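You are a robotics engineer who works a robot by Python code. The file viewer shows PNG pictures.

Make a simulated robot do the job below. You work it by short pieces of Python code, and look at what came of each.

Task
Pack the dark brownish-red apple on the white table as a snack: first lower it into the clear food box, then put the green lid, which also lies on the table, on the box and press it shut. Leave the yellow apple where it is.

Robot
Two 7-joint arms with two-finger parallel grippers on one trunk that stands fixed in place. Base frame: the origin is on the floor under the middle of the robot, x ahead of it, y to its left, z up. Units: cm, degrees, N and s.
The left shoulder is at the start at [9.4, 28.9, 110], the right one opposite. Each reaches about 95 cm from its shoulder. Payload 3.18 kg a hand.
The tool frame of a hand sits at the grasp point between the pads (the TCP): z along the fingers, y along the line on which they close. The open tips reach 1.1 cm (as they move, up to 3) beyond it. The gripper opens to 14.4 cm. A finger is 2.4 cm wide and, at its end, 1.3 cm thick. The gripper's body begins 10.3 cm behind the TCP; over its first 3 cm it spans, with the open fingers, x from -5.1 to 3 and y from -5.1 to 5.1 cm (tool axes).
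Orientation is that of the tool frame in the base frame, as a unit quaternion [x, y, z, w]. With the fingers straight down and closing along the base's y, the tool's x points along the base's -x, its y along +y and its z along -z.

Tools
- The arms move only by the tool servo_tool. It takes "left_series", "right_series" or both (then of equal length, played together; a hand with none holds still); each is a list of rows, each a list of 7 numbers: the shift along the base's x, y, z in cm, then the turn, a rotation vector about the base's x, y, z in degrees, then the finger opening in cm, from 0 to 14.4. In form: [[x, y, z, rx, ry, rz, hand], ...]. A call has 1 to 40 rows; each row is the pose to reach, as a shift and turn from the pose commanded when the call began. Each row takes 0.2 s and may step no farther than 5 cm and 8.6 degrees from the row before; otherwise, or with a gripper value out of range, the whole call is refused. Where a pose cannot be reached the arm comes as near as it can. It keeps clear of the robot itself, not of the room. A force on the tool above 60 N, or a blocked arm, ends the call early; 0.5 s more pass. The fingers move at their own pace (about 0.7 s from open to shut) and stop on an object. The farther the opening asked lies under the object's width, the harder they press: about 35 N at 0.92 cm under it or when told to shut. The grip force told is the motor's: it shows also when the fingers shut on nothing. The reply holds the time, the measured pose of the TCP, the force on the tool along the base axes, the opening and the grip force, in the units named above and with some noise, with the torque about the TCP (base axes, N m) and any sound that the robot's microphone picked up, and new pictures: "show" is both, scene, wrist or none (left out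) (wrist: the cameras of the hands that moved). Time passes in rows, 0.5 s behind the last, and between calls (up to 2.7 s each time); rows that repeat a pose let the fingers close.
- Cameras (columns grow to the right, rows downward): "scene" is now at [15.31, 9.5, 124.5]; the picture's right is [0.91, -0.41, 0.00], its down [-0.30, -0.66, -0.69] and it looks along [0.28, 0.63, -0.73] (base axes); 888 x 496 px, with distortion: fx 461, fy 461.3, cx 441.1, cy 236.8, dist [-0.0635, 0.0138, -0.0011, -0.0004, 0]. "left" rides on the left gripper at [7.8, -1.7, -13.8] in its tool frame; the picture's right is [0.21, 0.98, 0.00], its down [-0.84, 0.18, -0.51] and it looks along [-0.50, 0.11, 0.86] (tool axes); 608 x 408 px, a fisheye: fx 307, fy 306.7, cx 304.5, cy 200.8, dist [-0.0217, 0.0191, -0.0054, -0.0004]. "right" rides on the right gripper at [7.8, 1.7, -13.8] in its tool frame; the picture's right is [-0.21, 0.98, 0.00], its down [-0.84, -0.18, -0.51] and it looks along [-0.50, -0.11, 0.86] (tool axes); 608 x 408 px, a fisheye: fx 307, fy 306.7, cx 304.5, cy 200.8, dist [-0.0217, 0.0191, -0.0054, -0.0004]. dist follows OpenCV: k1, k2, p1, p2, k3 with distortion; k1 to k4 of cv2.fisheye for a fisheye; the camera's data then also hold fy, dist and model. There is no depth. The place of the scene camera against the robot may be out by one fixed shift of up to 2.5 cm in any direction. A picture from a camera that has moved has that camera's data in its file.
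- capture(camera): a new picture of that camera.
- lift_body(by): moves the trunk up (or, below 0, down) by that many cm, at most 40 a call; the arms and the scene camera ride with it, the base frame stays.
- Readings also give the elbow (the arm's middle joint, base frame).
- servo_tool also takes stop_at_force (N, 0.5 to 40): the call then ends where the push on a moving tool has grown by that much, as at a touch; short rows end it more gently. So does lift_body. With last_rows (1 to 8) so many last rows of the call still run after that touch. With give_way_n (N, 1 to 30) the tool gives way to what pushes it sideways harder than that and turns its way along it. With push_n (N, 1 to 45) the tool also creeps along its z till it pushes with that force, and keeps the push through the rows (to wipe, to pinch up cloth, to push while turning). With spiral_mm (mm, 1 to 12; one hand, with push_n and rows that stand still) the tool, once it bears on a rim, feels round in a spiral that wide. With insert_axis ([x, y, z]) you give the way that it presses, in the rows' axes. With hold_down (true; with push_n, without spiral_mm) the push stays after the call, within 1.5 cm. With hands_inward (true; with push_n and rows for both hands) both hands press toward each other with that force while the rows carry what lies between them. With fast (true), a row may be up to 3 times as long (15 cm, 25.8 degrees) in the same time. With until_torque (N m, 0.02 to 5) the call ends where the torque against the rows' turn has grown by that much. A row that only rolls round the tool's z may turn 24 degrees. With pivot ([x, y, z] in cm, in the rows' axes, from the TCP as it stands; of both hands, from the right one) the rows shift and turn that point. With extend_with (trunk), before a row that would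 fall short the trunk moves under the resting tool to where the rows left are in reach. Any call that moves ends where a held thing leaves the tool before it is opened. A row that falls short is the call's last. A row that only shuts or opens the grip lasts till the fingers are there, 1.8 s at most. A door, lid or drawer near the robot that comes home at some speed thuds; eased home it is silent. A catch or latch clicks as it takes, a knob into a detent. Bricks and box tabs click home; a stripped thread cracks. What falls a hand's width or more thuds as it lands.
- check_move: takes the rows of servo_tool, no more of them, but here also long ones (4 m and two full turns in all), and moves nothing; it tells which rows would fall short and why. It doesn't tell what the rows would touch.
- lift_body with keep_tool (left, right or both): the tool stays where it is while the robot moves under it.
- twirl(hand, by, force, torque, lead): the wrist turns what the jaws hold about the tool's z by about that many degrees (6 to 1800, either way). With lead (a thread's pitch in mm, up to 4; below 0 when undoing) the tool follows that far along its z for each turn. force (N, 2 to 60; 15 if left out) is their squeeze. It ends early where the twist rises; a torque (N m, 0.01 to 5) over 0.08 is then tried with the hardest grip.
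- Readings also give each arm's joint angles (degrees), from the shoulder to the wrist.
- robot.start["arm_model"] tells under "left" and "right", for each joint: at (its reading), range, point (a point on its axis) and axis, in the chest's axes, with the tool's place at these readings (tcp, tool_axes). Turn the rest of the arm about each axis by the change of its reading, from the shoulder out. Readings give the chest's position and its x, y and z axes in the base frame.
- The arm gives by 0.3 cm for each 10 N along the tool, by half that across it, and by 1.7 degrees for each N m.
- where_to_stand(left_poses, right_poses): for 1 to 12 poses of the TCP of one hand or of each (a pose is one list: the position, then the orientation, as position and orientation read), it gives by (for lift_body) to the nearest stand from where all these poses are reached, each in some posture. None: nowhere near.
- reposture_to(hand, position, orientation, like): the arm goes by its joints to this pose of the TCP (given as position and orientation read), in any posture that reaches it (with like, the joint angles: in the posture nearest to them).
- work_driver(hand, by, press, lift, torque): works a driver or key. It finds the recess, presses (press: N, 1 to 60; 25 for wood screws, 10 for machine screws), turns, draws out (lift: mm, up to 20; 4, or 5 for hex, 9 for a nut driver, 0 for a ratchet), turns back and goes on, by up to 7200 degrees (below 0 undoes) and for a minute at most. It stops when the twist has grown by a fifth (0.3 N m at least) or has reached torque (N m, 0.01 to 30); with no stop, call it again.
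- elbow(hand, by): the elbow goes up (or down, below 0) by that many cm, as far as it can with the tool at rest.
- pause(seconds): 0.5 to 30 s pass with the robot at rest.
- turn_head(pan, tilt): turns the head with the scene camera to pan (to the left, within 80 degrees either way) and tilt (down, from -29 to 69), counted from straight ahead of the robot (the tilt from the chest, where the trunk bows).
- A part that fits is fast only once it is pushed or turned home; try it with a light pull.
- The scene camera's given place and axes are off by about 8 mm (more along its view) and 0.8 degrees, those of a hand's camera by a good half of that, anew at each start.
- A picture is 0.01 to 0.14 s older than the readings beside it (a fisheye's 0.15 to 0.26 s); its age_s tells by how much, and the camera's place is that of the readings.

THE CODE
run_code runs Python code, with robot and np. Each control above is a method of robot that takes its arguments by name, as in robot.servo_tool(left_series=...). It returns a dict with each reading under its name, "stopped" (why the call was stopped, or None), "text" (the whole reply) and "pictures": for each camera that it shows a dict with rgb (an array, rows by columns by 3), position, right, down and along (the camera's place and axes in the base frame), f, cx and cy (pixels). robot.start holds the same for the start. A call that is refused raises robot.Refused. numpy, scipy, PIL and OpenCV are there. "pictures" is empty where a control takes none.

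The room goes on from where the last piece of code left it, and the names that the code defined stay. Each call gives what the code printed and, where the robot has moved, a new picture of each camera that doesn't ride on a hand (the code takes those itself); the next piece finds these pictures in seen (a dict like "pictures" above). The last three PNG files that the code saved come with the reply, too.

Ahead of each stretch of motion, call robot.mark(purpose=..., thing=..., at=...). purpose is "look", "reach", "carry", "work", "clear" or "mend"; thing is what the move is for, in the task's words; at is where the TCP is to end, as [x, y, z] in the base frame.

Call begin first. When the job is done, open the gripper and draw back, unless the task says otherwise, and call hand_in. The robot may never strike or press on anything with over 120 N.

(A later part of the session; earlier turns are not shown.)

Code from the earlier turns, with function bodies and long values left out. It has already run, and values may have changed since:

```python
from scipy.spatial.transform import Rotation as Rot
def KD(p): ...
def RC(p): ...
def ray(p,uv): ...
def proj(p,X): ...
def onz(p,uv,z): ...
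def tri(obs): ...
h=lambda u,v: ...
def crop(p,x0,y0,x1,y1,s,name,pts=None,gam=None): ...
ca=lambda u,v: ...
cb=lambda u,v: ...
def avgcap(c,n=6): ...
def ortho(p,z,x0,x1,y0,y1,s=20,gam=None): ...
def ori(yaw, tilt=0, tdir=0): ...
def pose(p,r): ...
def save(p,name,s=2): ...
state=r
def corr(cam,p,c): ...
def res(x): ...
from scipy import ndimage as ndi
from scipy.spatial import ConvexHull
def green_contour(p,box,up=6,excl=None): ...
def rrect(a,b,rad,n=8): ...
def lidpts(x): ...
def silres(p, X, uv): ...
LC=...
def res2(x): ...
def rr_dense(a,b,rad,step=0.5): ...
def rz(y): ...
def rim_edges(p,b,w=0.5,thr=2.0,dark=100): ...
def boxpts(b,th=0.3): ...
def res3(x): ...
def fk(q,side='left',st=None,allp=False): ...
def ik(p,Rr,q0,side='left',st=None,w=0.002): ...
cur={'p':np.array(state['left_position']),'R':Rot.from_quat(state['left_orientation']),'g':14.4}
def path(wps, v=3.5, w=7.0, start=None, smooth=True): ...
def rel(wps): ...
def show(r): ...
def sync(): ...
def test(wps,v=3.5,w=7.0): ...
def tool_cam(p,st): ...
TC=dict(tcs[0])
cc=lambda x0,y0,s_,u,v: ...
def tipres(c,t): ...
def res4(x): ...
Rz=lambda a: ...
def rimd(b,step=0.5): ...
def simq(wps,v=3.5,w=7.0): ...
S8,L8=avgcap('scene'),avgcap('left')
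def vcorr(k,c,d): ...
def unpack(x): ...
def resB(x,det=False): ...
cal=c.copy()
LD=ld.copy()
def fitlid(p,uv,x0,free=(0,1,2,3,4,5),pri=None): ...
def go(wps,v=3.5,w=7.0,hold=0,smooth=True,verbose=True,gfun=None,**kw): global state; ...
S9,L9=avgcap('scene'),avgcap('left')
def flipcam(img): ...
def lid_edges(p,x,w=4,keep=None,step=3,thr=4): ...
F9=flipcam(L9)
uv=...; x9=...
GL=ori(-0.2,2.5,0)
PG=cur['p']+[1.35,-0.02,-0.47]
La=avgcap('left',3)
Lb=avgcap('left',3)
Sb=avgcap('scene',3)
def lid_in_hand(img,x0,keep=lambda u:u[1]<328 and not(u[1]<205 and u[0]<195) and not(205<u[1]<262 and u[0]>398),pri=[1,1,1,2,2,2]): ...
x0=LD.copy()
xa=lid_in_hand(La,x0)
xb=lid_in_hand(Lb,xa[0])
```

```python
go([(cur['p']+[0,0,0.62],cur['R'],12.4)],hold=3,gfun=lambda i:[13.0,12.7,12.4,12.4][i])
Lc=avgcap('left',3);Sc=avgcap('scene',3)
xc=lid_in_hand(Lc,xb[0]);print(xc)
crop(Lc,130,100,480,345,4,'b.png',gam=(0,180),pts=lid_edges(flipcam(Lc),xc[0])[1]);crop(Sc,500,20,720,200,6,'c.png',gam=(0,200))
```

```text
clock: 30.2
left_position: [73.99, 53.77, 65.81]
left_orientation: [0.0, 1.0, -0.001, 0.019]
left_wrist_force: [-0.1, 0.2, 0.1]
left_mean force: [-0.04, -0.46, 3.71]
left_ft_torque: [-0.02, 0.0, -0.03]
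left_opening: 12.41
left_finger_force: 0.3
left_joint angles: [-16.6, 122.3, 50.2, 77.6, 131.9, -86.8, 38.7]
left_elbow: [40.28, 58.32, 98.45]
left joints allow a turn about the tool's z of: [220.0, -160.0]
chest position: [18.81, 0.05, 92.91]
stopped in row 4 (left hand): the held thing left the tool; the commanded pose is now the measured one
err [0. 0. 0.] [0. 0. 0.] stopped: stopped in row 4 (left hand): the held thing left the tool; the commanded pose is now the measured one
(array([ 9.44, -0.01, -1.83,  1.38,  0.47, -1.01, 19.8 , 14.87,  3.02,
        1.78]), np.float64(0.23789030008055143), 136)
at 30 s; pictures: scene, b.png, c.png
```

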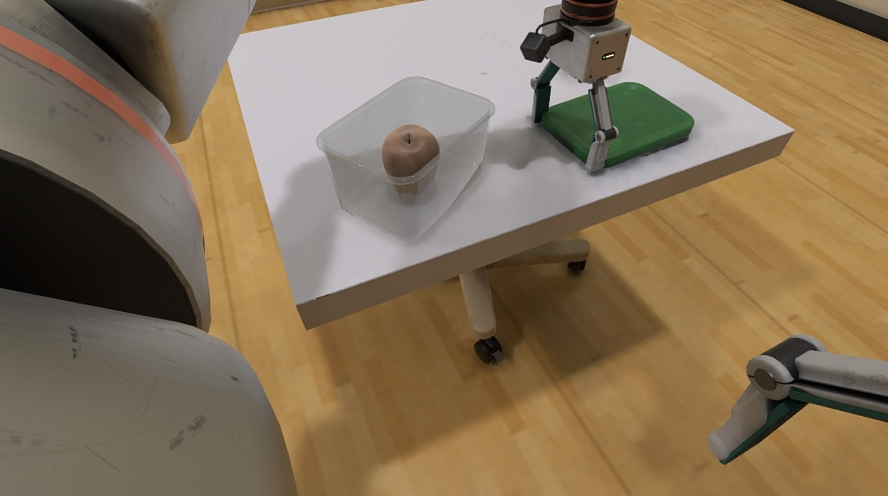

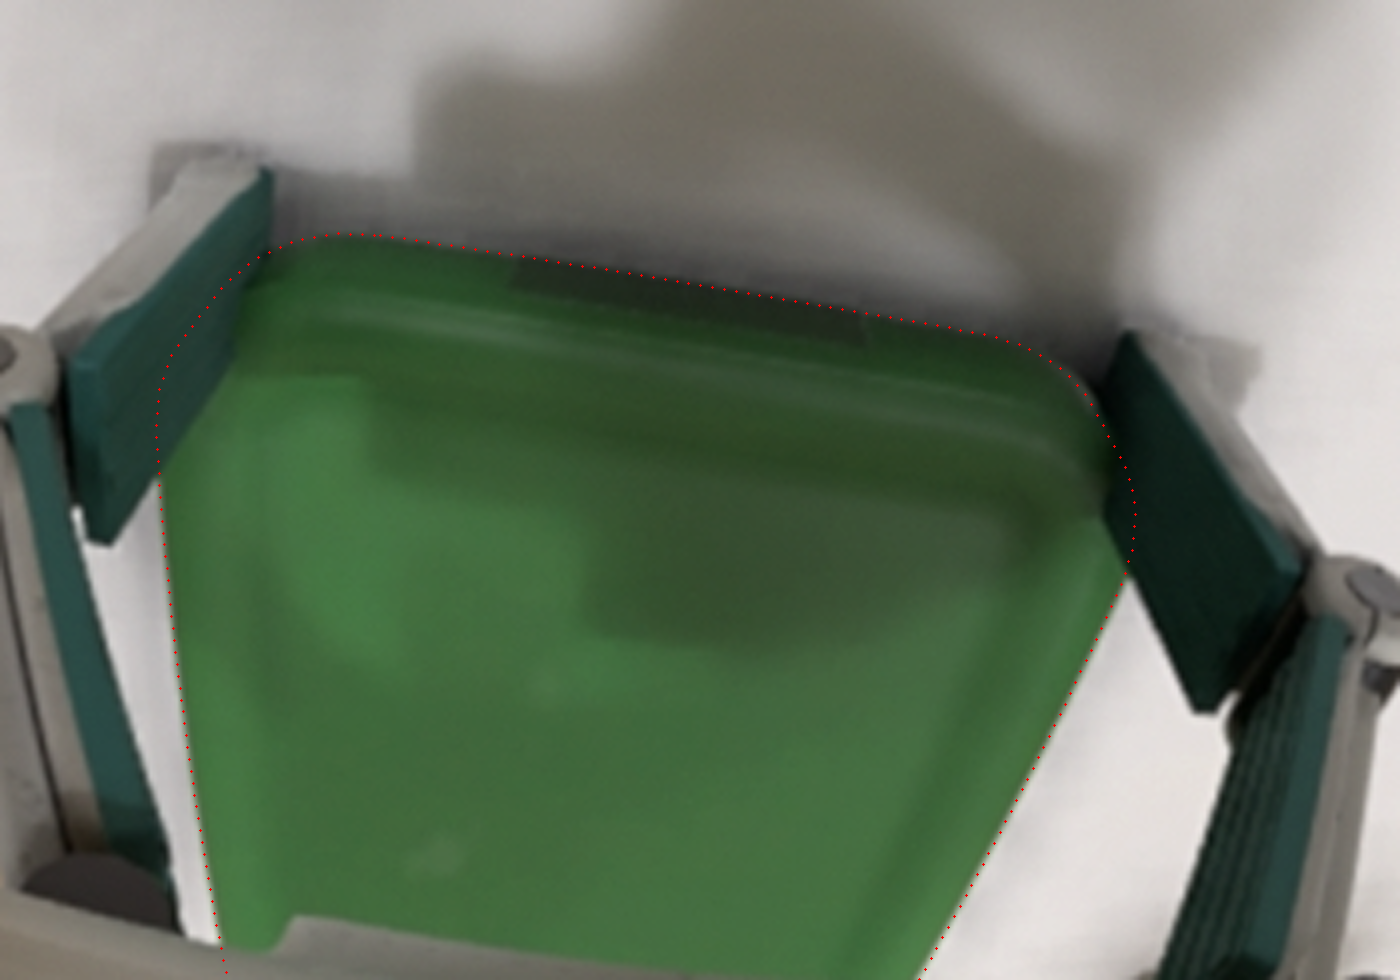

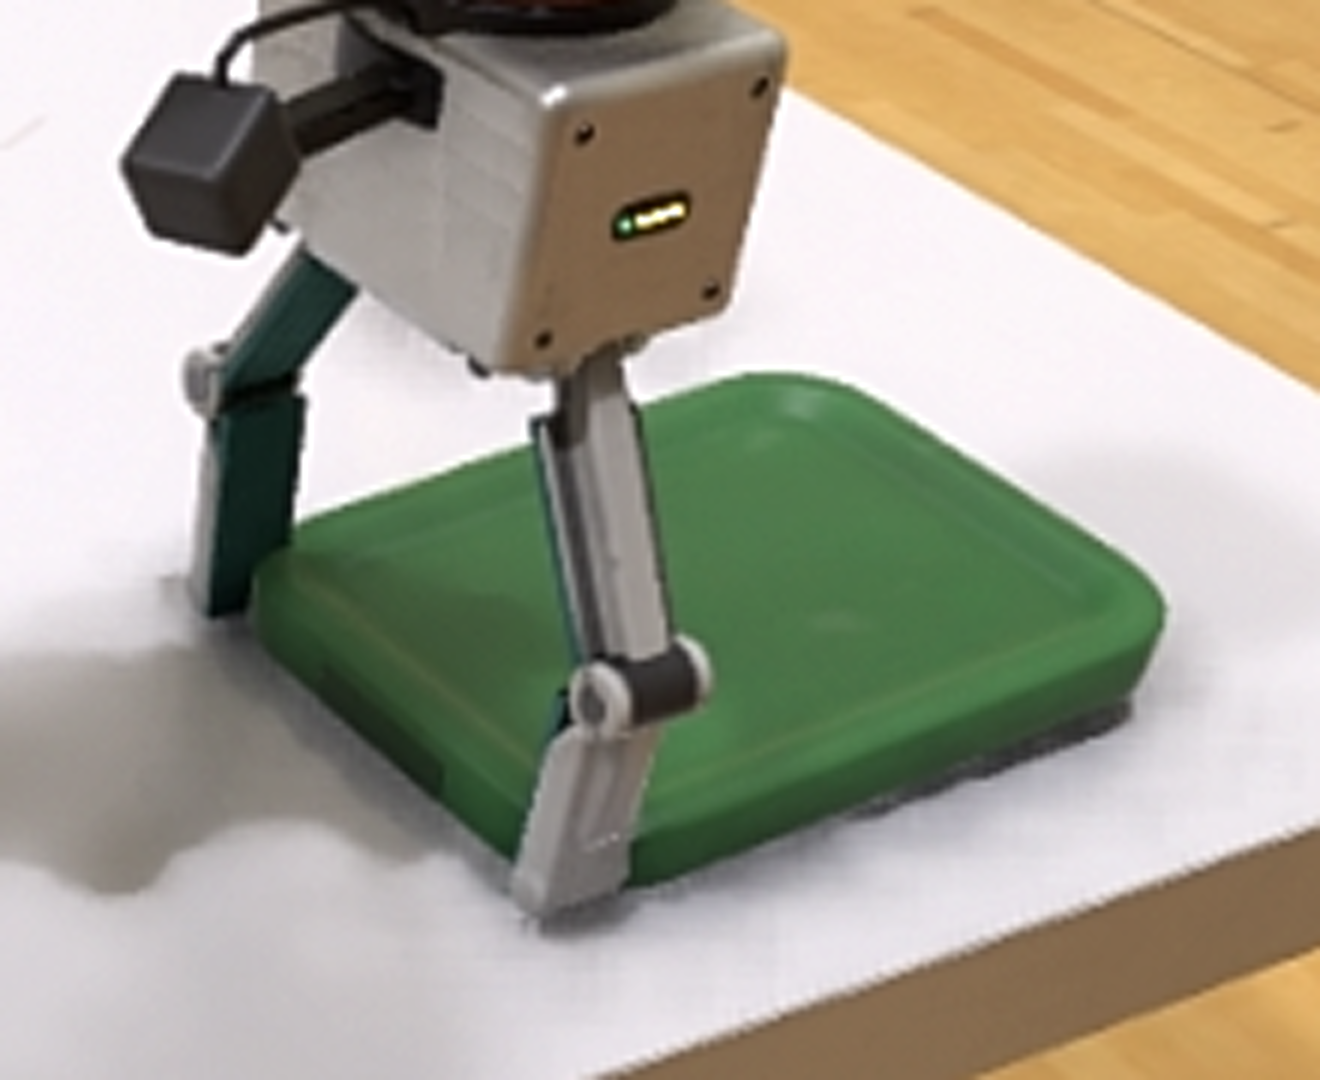

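```python
for nm,im_,xx in[('a',La,xa),('b',Lb,xb),('c',Lc,xc)]:
    x0=xx[0].copy();x0[4:6]=[0.05,-0.3]
    print(nm,lid_in_hand(im_,x0,keep=lambda u:u[1]<328 and not(u[1]<222 and u[0]<205) and not(185<u[1]<262 and u[0]>385),pri=[1,1,1,2,.1,.1]))
def scene_lid(img,x0,keep,pri=[1,1,.03,2,.05,.05]):
    F=corr('scene',img,cal);x=np.array(x0,float)
    for w_ in(5,3,2):
        uv,U=lid_edges(F,x,w=w_,keep=keep,step=2);x1,e=fitlid(F,uv,x,pri=pri);x[[0,1,3]]=x1[[0,1,3]]
    return x1,e,len(uv)
kp=lambda u:(u[0]>612 and u[1]<135) or (545<u[0]<580 and u[1]>125) or (612<u[0]<635)
for im_ in[S8,S9,Sb,Sc]: print(scene_lid(im_,LD,kp))
```

```text
a (array([ 9.07,  0.08, -1.16, -0.13,  0.02, -0.28, 19.8 , 14.87,  3.02,
        1.78]), np.float64(0.12435440063930185), 124)
b (array([ 8.89, -0.04, -1.49,  0.24,  0.02, -0.32, 19.8 , 14.87,  3.02,
        1.78]), np.float64(0.1298754567005317), 125)
c (array([ 9.39, -0.01, -1.85,  1.2 ,  0.  , -0.36, 19.8 , 14.87,  3.02,
        1.78]), np.float64(0.12719931837153836), 122)
(array([82.95, 53.87, 64.44, -0.15, -0.08, -2.81, 19.8 , 14.87,  3.02,
        1.78]), np.float64(0.06941716683503067), 89)
(array([82.95, 53.88, 64.45, -0.18, -0.08, -2.82, 19.8 , 14.87,  3.02,
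        1.78]), np.float64(0.06525024129003199), 90)
(array([83.06, 53.69, 64.44,  0.26, -0.08, -2.81, 19.8 , 14.87,  3.02,
        1.78]), np.float64(0.06997700763461413), 89)
(array([83.53, 53.8 , 64.45,  1.28, -0.08, -2.82, 19.8 , 14.87,  3.02,
        1.78]), np.float64(0.0653794504789569), 89)
at 30 s; pictures: none, as the robot has not moved
```

```python
robot.mark(purpose="mend",thing="green lid",at=[80,53.8,65.2])
GL=ori(1.1,2.5,0)
go([(cur['p']+[0.2,-0.05,-0.1],GL,14.4),(cur['p']+[0.6,-0.1,-0.6],GL,14.4)],v=0.2,smooth=False,gfun=lambda i:14.4)
KH=lambda u:u[1]<328 and not(u[1]<240 and u[0]<190) and not(185<u[1]<285 and u[0]>400)
def look_lid(x0,pri=[1,1,1,2,.1,.1]):
    global Lx,Sx
    Lx=avgcap('left',3);Sx=avgcap('scene',3)
    x=lid_in_hand(Lx,x0,keep=KH,pri=pri);print('hand',x)
    crop(Lx,130,40,480,345,4,'b.png',gam=(0,180),pts=lid_edges(flipcam(Lx),x[0])[1]);crop(Sx,500,20,720,200,6,'c.png',gam=(0,200))
    return x[0]
x0=LD.copy();x0[:6]=[8.8,0,-1.3,0,0,-0.3]
xd=look_lid(x0);LD2=LD.copy();LD2[[0,1,3]]=[83.53,53.8,1.28];print(scene_lid(Sx,LD2,kp))
```

```text
clock: 31.5
left_position: [74.6, 53.77, 65.06]
left_orientation: [-0.011, 1.0, 0.0, 0.021]
left_wrist_force: [-0.7, 0.3, 0.8]
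left_ft_torque: [-0.04, 0.01, -0.01]
left_opening: 14.38
left_finger_force: 0.1
left_joint angles: [-17.9, 123.5, 50.2, 75.9, 132.1, -85.7, 38.7]
left_elbow: [41.32, 57.88, 98.3]
left joints allow a turn about the tool's z of: [220.0, -160.0]
chest position: [18.81, 0.05, 92.92]
err [ 0.01  0.1  -0.15] [0.02 0.09 0.16] stopped: None
hand (array([ 8.89, -0.12, -1.3 ,  0.14,  0.01, -0.33, 19.8 , 14.87,  3.02,
        1.78]), np.float64(0.21289730577530455), 121)
(array([83.58, 53.83, 64.44,  1.32, -0.08, -2.82, 19.8 , 14.87,  3.02,
        1.78]), np.float64(0.06559888502833378), 88)
at 32 s; pictures: scene, b.png, c.png
```

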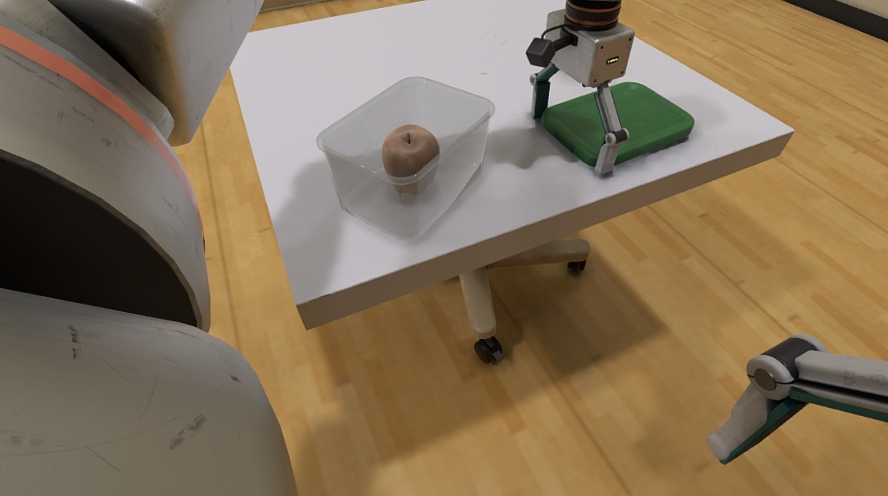

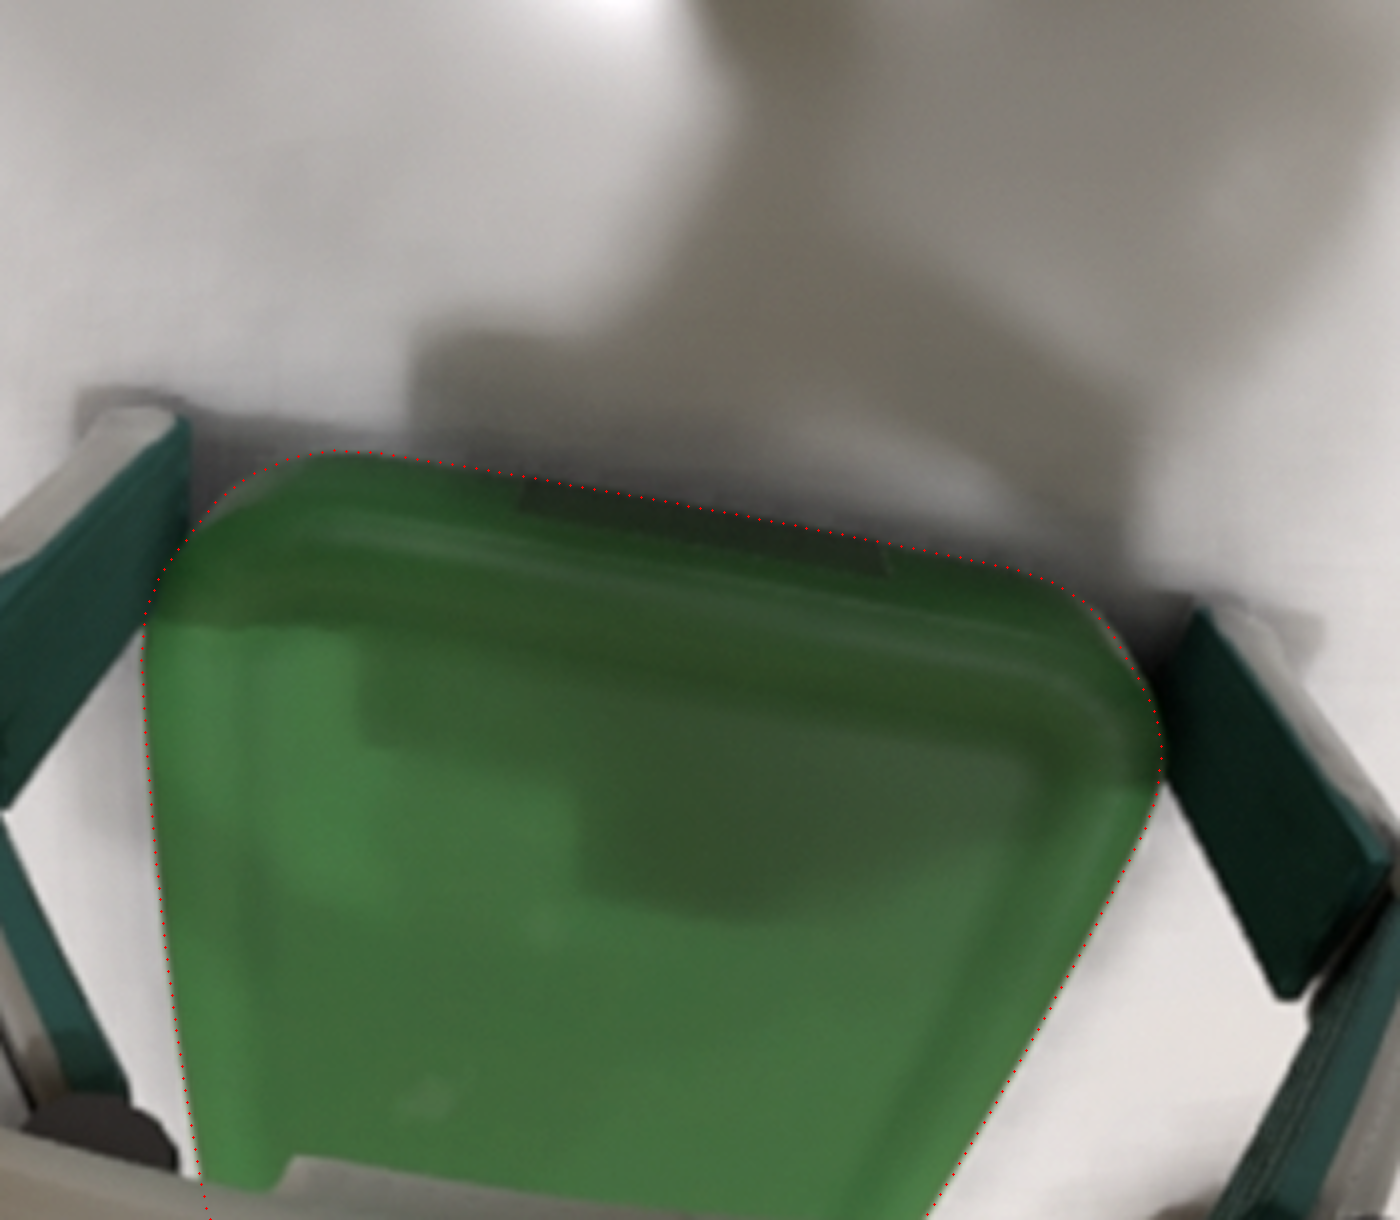

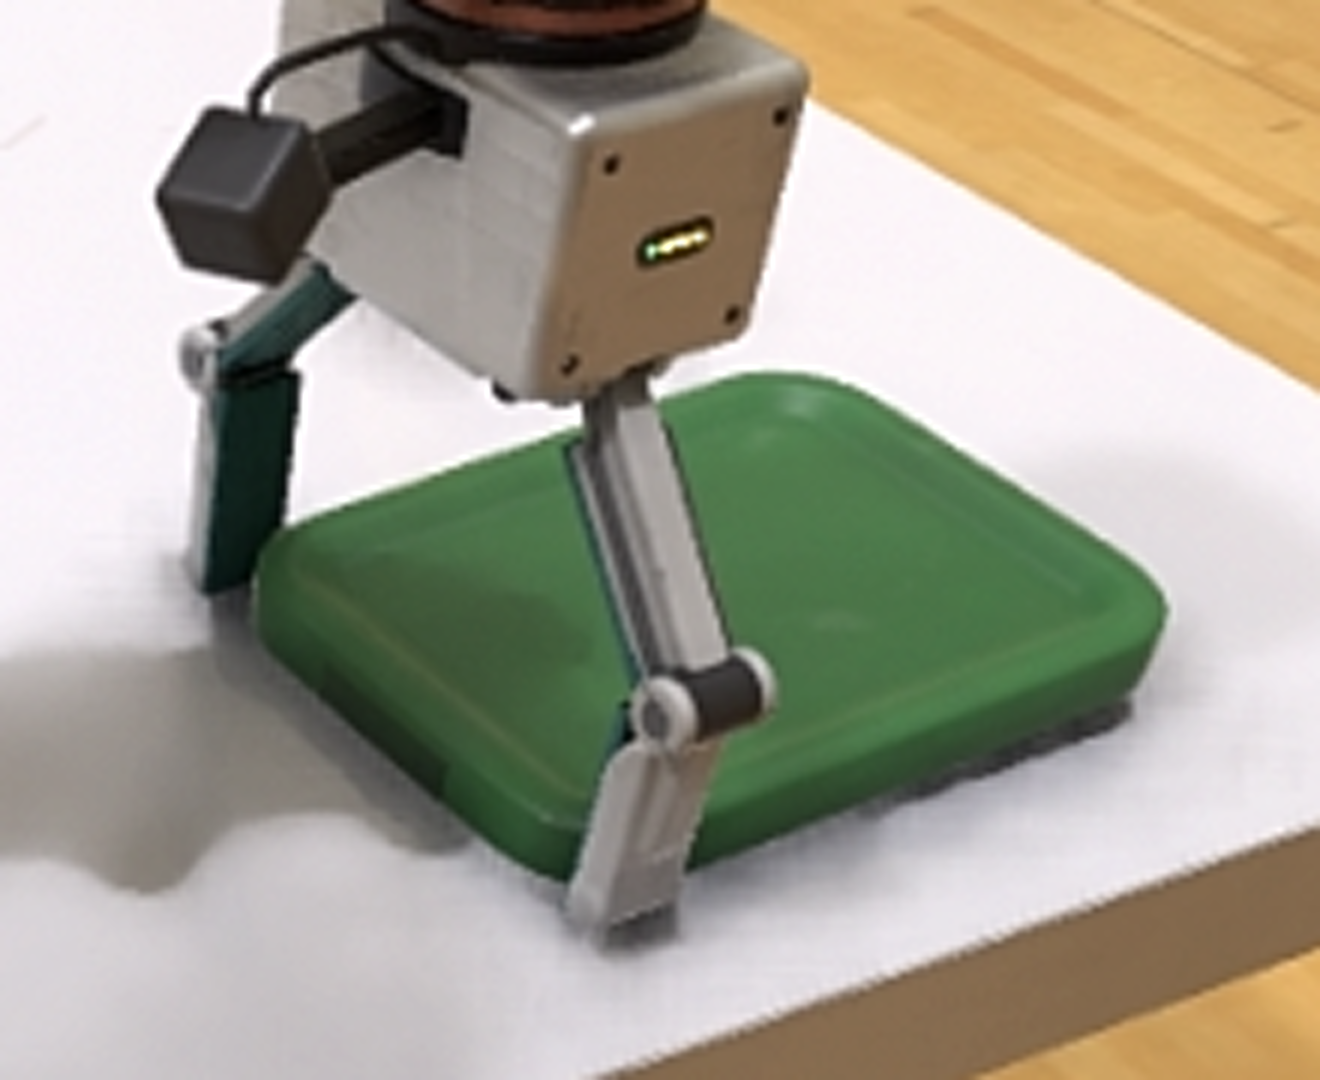

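```python
go([(cur['p']+[0.15,-0.13,0.05],GL,14.4),(cur['p']+[1.45,-0.11,0.08],GL,14.4)],v=0.2,smooth=False)
x0=xd.copy();x0[:2]=[7.9,0];xe=look_lid(x0);print(lid_in_hand(Lx,xe,keep=KH,pri=[1,1,1,2,.1,.1]));print(scene_lid(Sx,LD2,kp))
```

```text
clock: 33.6
left_position: [76.03, 53.46, 65.44]
left_orientation: [-0.01, 1.0, 0.0, 0.02]
left_wrist_force: [-0.5, -0.1, 1.3]
left_ft_torque: [0.02, 0.04, 0.01]
left_opening: 14.38
left_finger_force: 0.3
left_joint angles: [-19.2, 126.0, 50.7, 72.0, 133.7, -85.8, 37.2]
left_elbow: [42.47, 56.97, 98.39]
left joints allow a turn about the tool's z of: [220.0, -160.0]
chest position: [18.8, 0.05, 92.92]
err [-0.01 -0.1   0.15] [0.02 0.21 0.05] stopped: None
hand (array([ 8.42, -0.05, -1.36, -0.16, -0.01, -0.38, 19.8 , 14.87,  3.02,
        1.78]), np.float64(0.14982346874338257), 123)
(array([ 8.42, -0.05, -1.35, -0.15, -0.01, -0.42, 19.8 , 14.87,  3.02,
        1.78]), np.float64(0.22845701292635318), 123)
(array([84.59, 53.67, 64.44,  0.96, -0.08, -2.82, 19.8 , 14.87,  3.02,
        1.78]), np.float64(0.07427622276351879), 83)
at 34 s; pictures: scene, b.png, c.png
```

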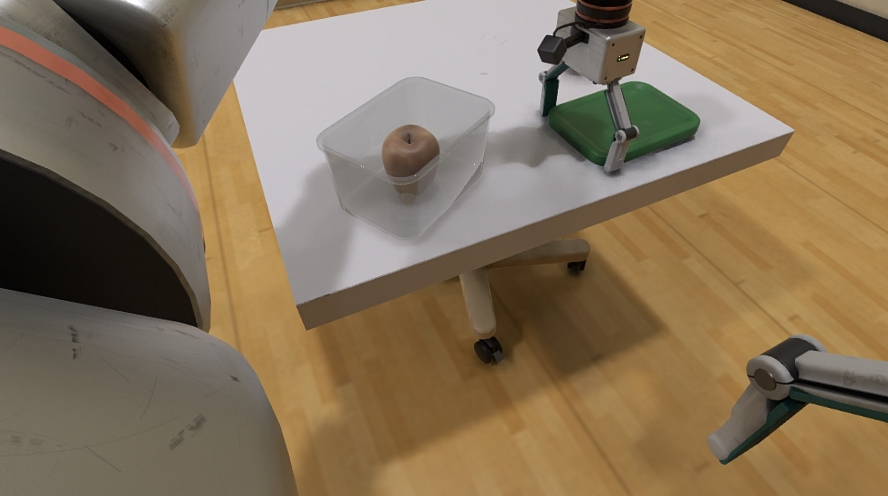

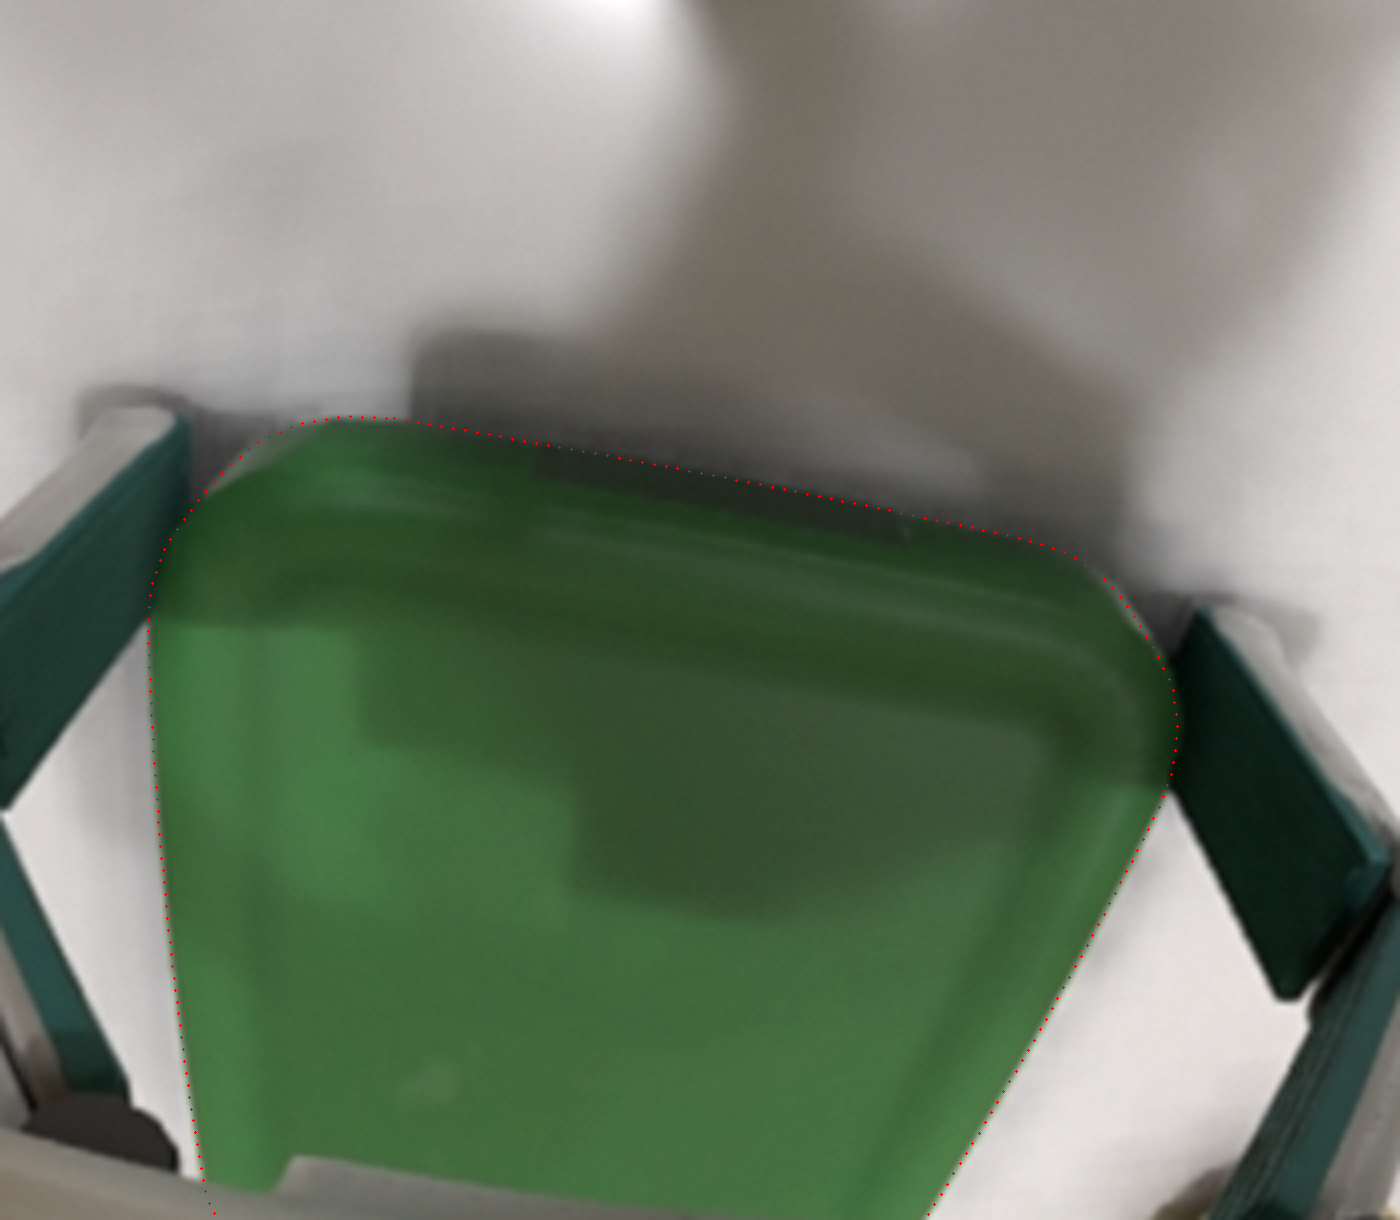

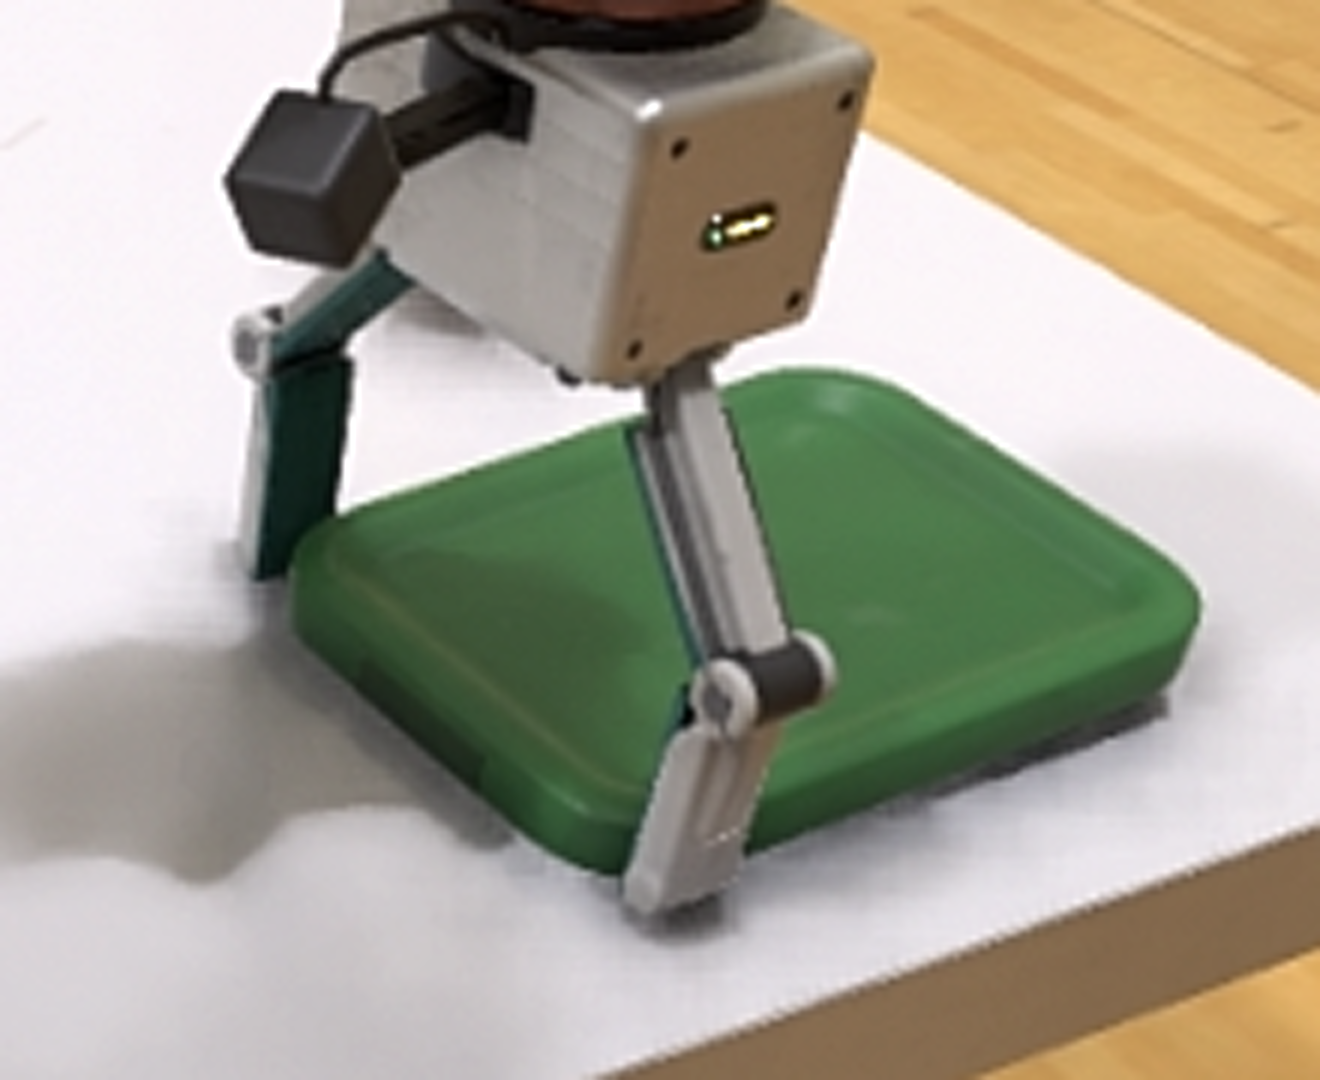

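```python
lid_yaw=1.1+xe[3];lid_c=cur['p'][:2]+rz(1.1)@xe[:2];z_now=cur['p'][2];print(lid_c,lid_yaw)
def from_left_edge(e,a,dz):
    t=np.array(e)-rz(a)@[1.19,7.22]
    return (np.r_[lid_c+rz(lid_yaw)@t,z_now+dz],ori(lid_yaw+a,2.5,0),14.4)
W=[from_left_edge([-7.4,7.8],-7,0.15),from_left_edge([-5.4,7.8],-16,0.22),from_left_edge([-3.64,7.68],-22.5,0.25)]
print([w[0] for w in W])
robot.mark(purpose="mend",thing="green lid",at=W[-1][0].tolist())
go(W,v=0.8,w=4.5)
Rr=lambda x:Rot.from_euler('z',x[3],degrees=True)*Rot.from_rotvec(np.radians([x[4],x[5],0]))
x0=LD.copy();x0[:6]=[*(rz(22.5)@[7.49,-1.47]),-1.6,22.5,0,-0.3]
xf=look_lid(x0);LD2[[0,1,3]]=[84.59,53.67,0.96];print(scene_lid(Sx,LD2,kp))
def pads_in_lid(x,g): return [rz(-x[3])@(np.array([1.19,s_*(g/2+.02)])-x[:2]) for s_ in(1,-1)]
pp=pads_in_lid(xf,14.4);print(pp,'gaps',pp[0][1]-7.43,(2.88-(pp[1][0]+9.9+pp[1][1]+7.43))*.707)
```

```text
[84.46 53.67] 0.9389453050881236
[array([74.99, 54.29, 65.44]), array([75.91, 54.72, 65.51]), array([76.93, 55.01, 65.54])]
clock: 35.7
left_position: [77.16, 54.93, 65.62]
left_orientation: [0.188, 0.982, 0.005, 0.024]
left_wrist_force: [0.2, 0.0, -0.3]
left_ft_torque: [-0.01, -0.01, 0.0]
left_opening: 14.38
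left_finger_force: 0.1
left_joint angles: [-21.8, 125.9, 54.4, 68.2, 133.3, -87.7, 12.7]
left_elbow: [42.39, 56.82, 97.21]
left joints allow a turn about the tool's z of: [190.0, -180.0]
chest position: [18.8, 0.05, 92.92]
err [ 0.23 -0.08  0.08] [ 0.05 -0.31 -0.11] stopped: None
hand (array([ 7.54,  1.58, -1.61, 21.94,  0.08, -0.29, 19.8 , 14.87,  3.02,
        1.78]), np.float64(0.14434013790884873), 131)
(array([84.61, 53.69, 64.44,  0.89, -0.08, -2.82, 19.8 , 14.87,  3.02,
        1.78]), np.float64(0.06193094952559264), 91)
[array([-3.79,  7.6 ]), array([-9.18, -5.79])] gaps 0.17145231760903012 0.371302925130394
at 36 s; pictures: scene, b.png, c.png
```

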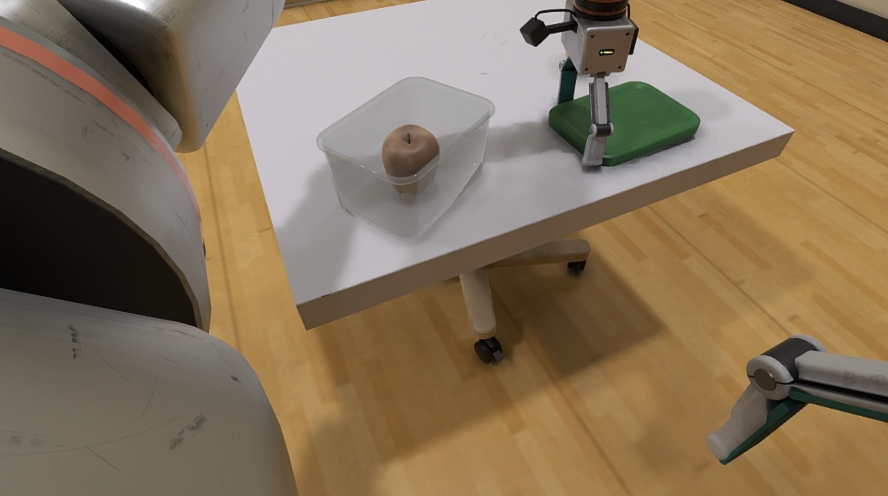

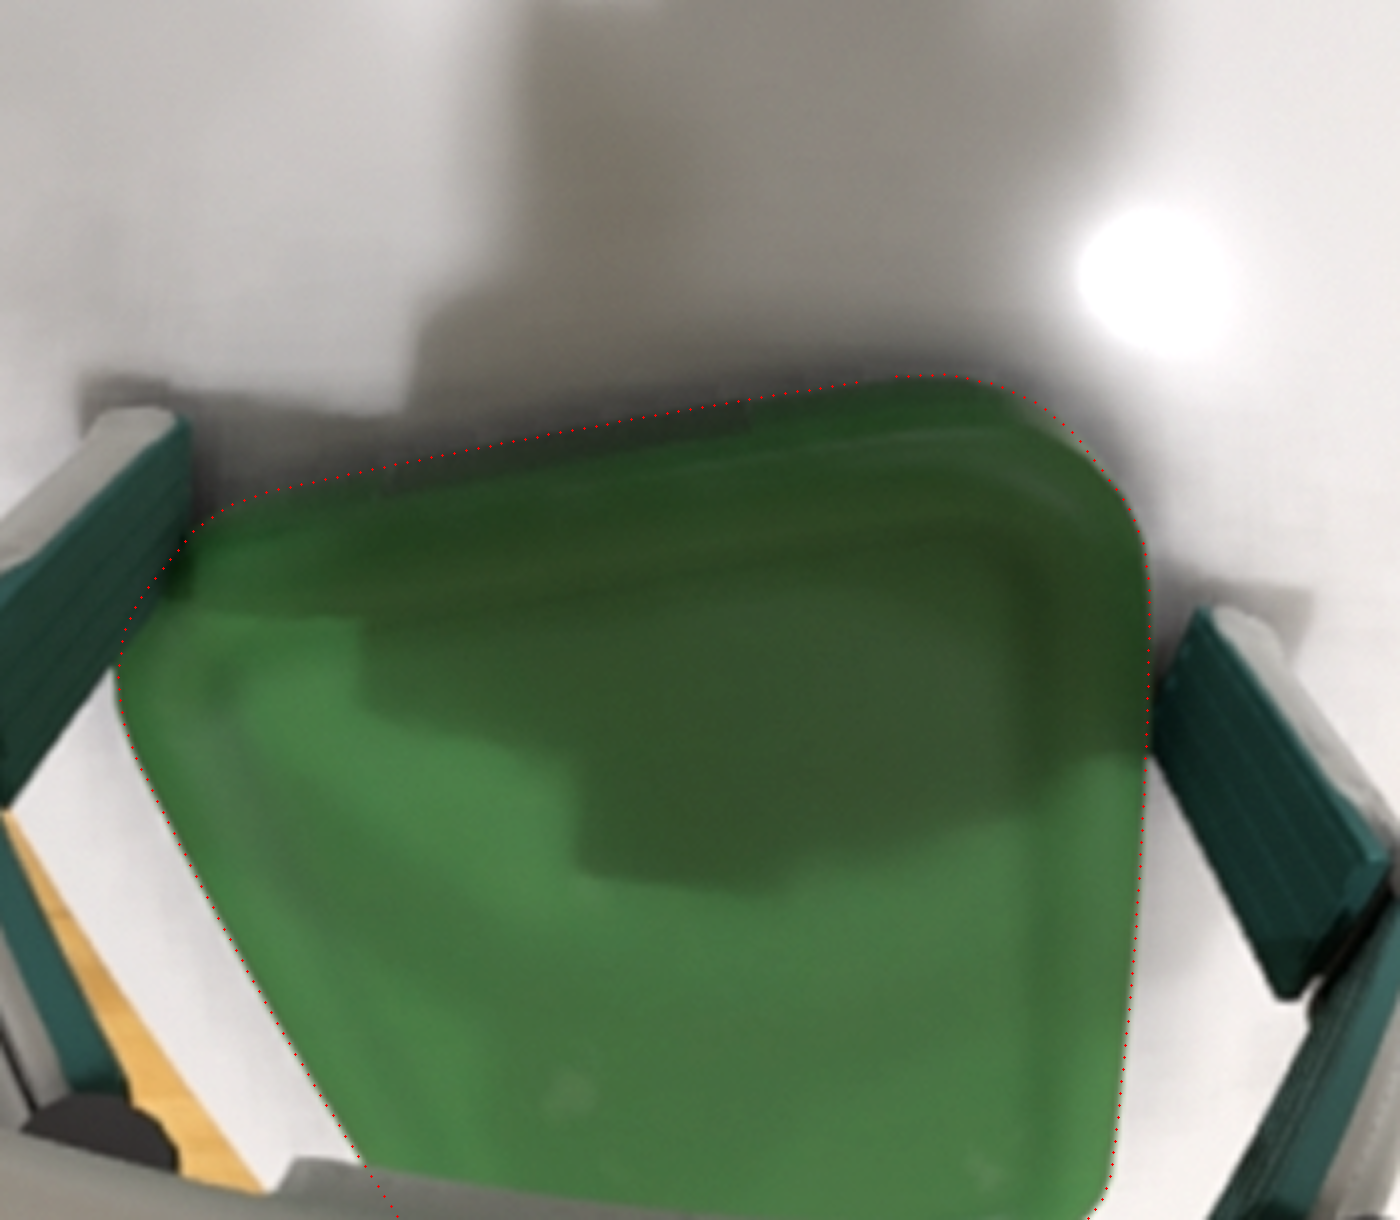

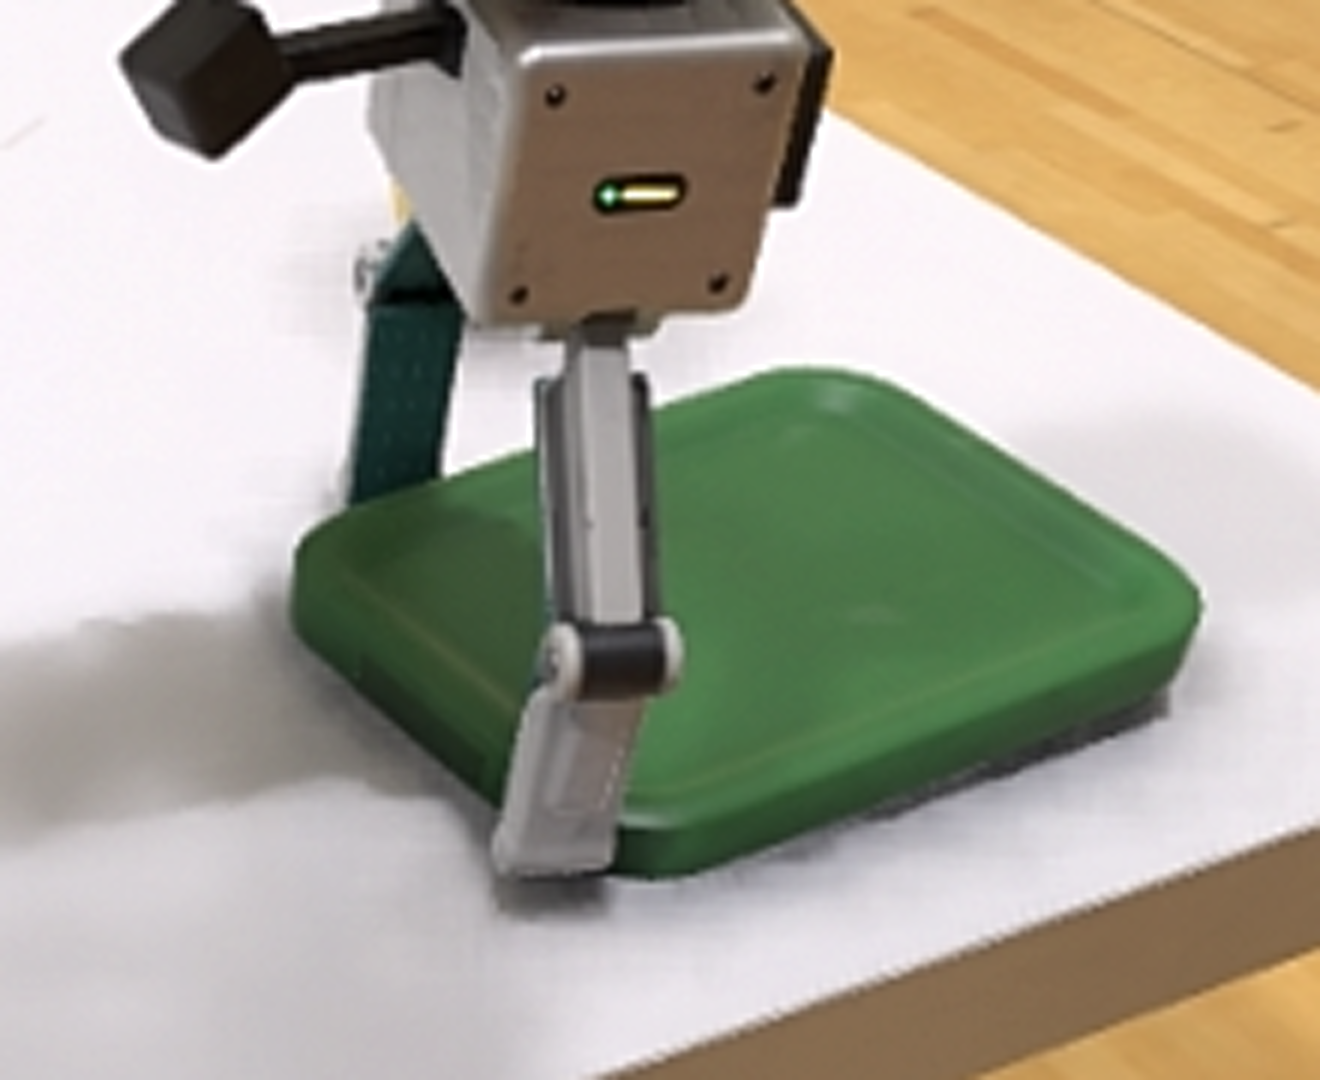

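```python
go([(cur['p']+[0.1,0.07,0.0],cur['R'],12.8)],hold=4,gfun=lambda i:[14.0,13.6,13.2,12.8,12.8][i])
xg=look_lid(xf,pri=[1,1,1,2,1,1]);print(pads_in_lid(xg,state['left_opening']))
```

```text
clock: 36.9
left_position: [77.1, 55.02, 65.61]
left_orientation: [0.187, 0.982, 0.008, 0.025]
left_wrist_force: [0.0, 0.7, 2.0]
left_mean force: [-0.24, -0.11, 1.52]
left_ft_torque: [0.07, -0.02, 0.02]
left_opening: 13.93
left_finger_force: 34.1
left_joint angles: [-21.8, 126.0, 54.4, 68.1, 133.1, -87.7, 12.7]
left_elbow: [42.61, 56.5, 97.72]
left joints allow a turn about the tool's z of: [190.0, -180.0]
chest position: [18.79, 0.04, 92.93]
err [ 0.07 -0.06  0.07] [ 0.36 -0.49  0.01] stopped: None
hand (array([ 7.45,  1.46, -1.63, 22.73, -0.06,  0.06, 19.8 , 14.87,  3.02,
        1.78]), np.float64(0.13143135633266897), 133)
[array([-3.64,  7.52]), array([-9.04, -5.37])]
at 37 s; pictures: scene, b.png, c.png
```

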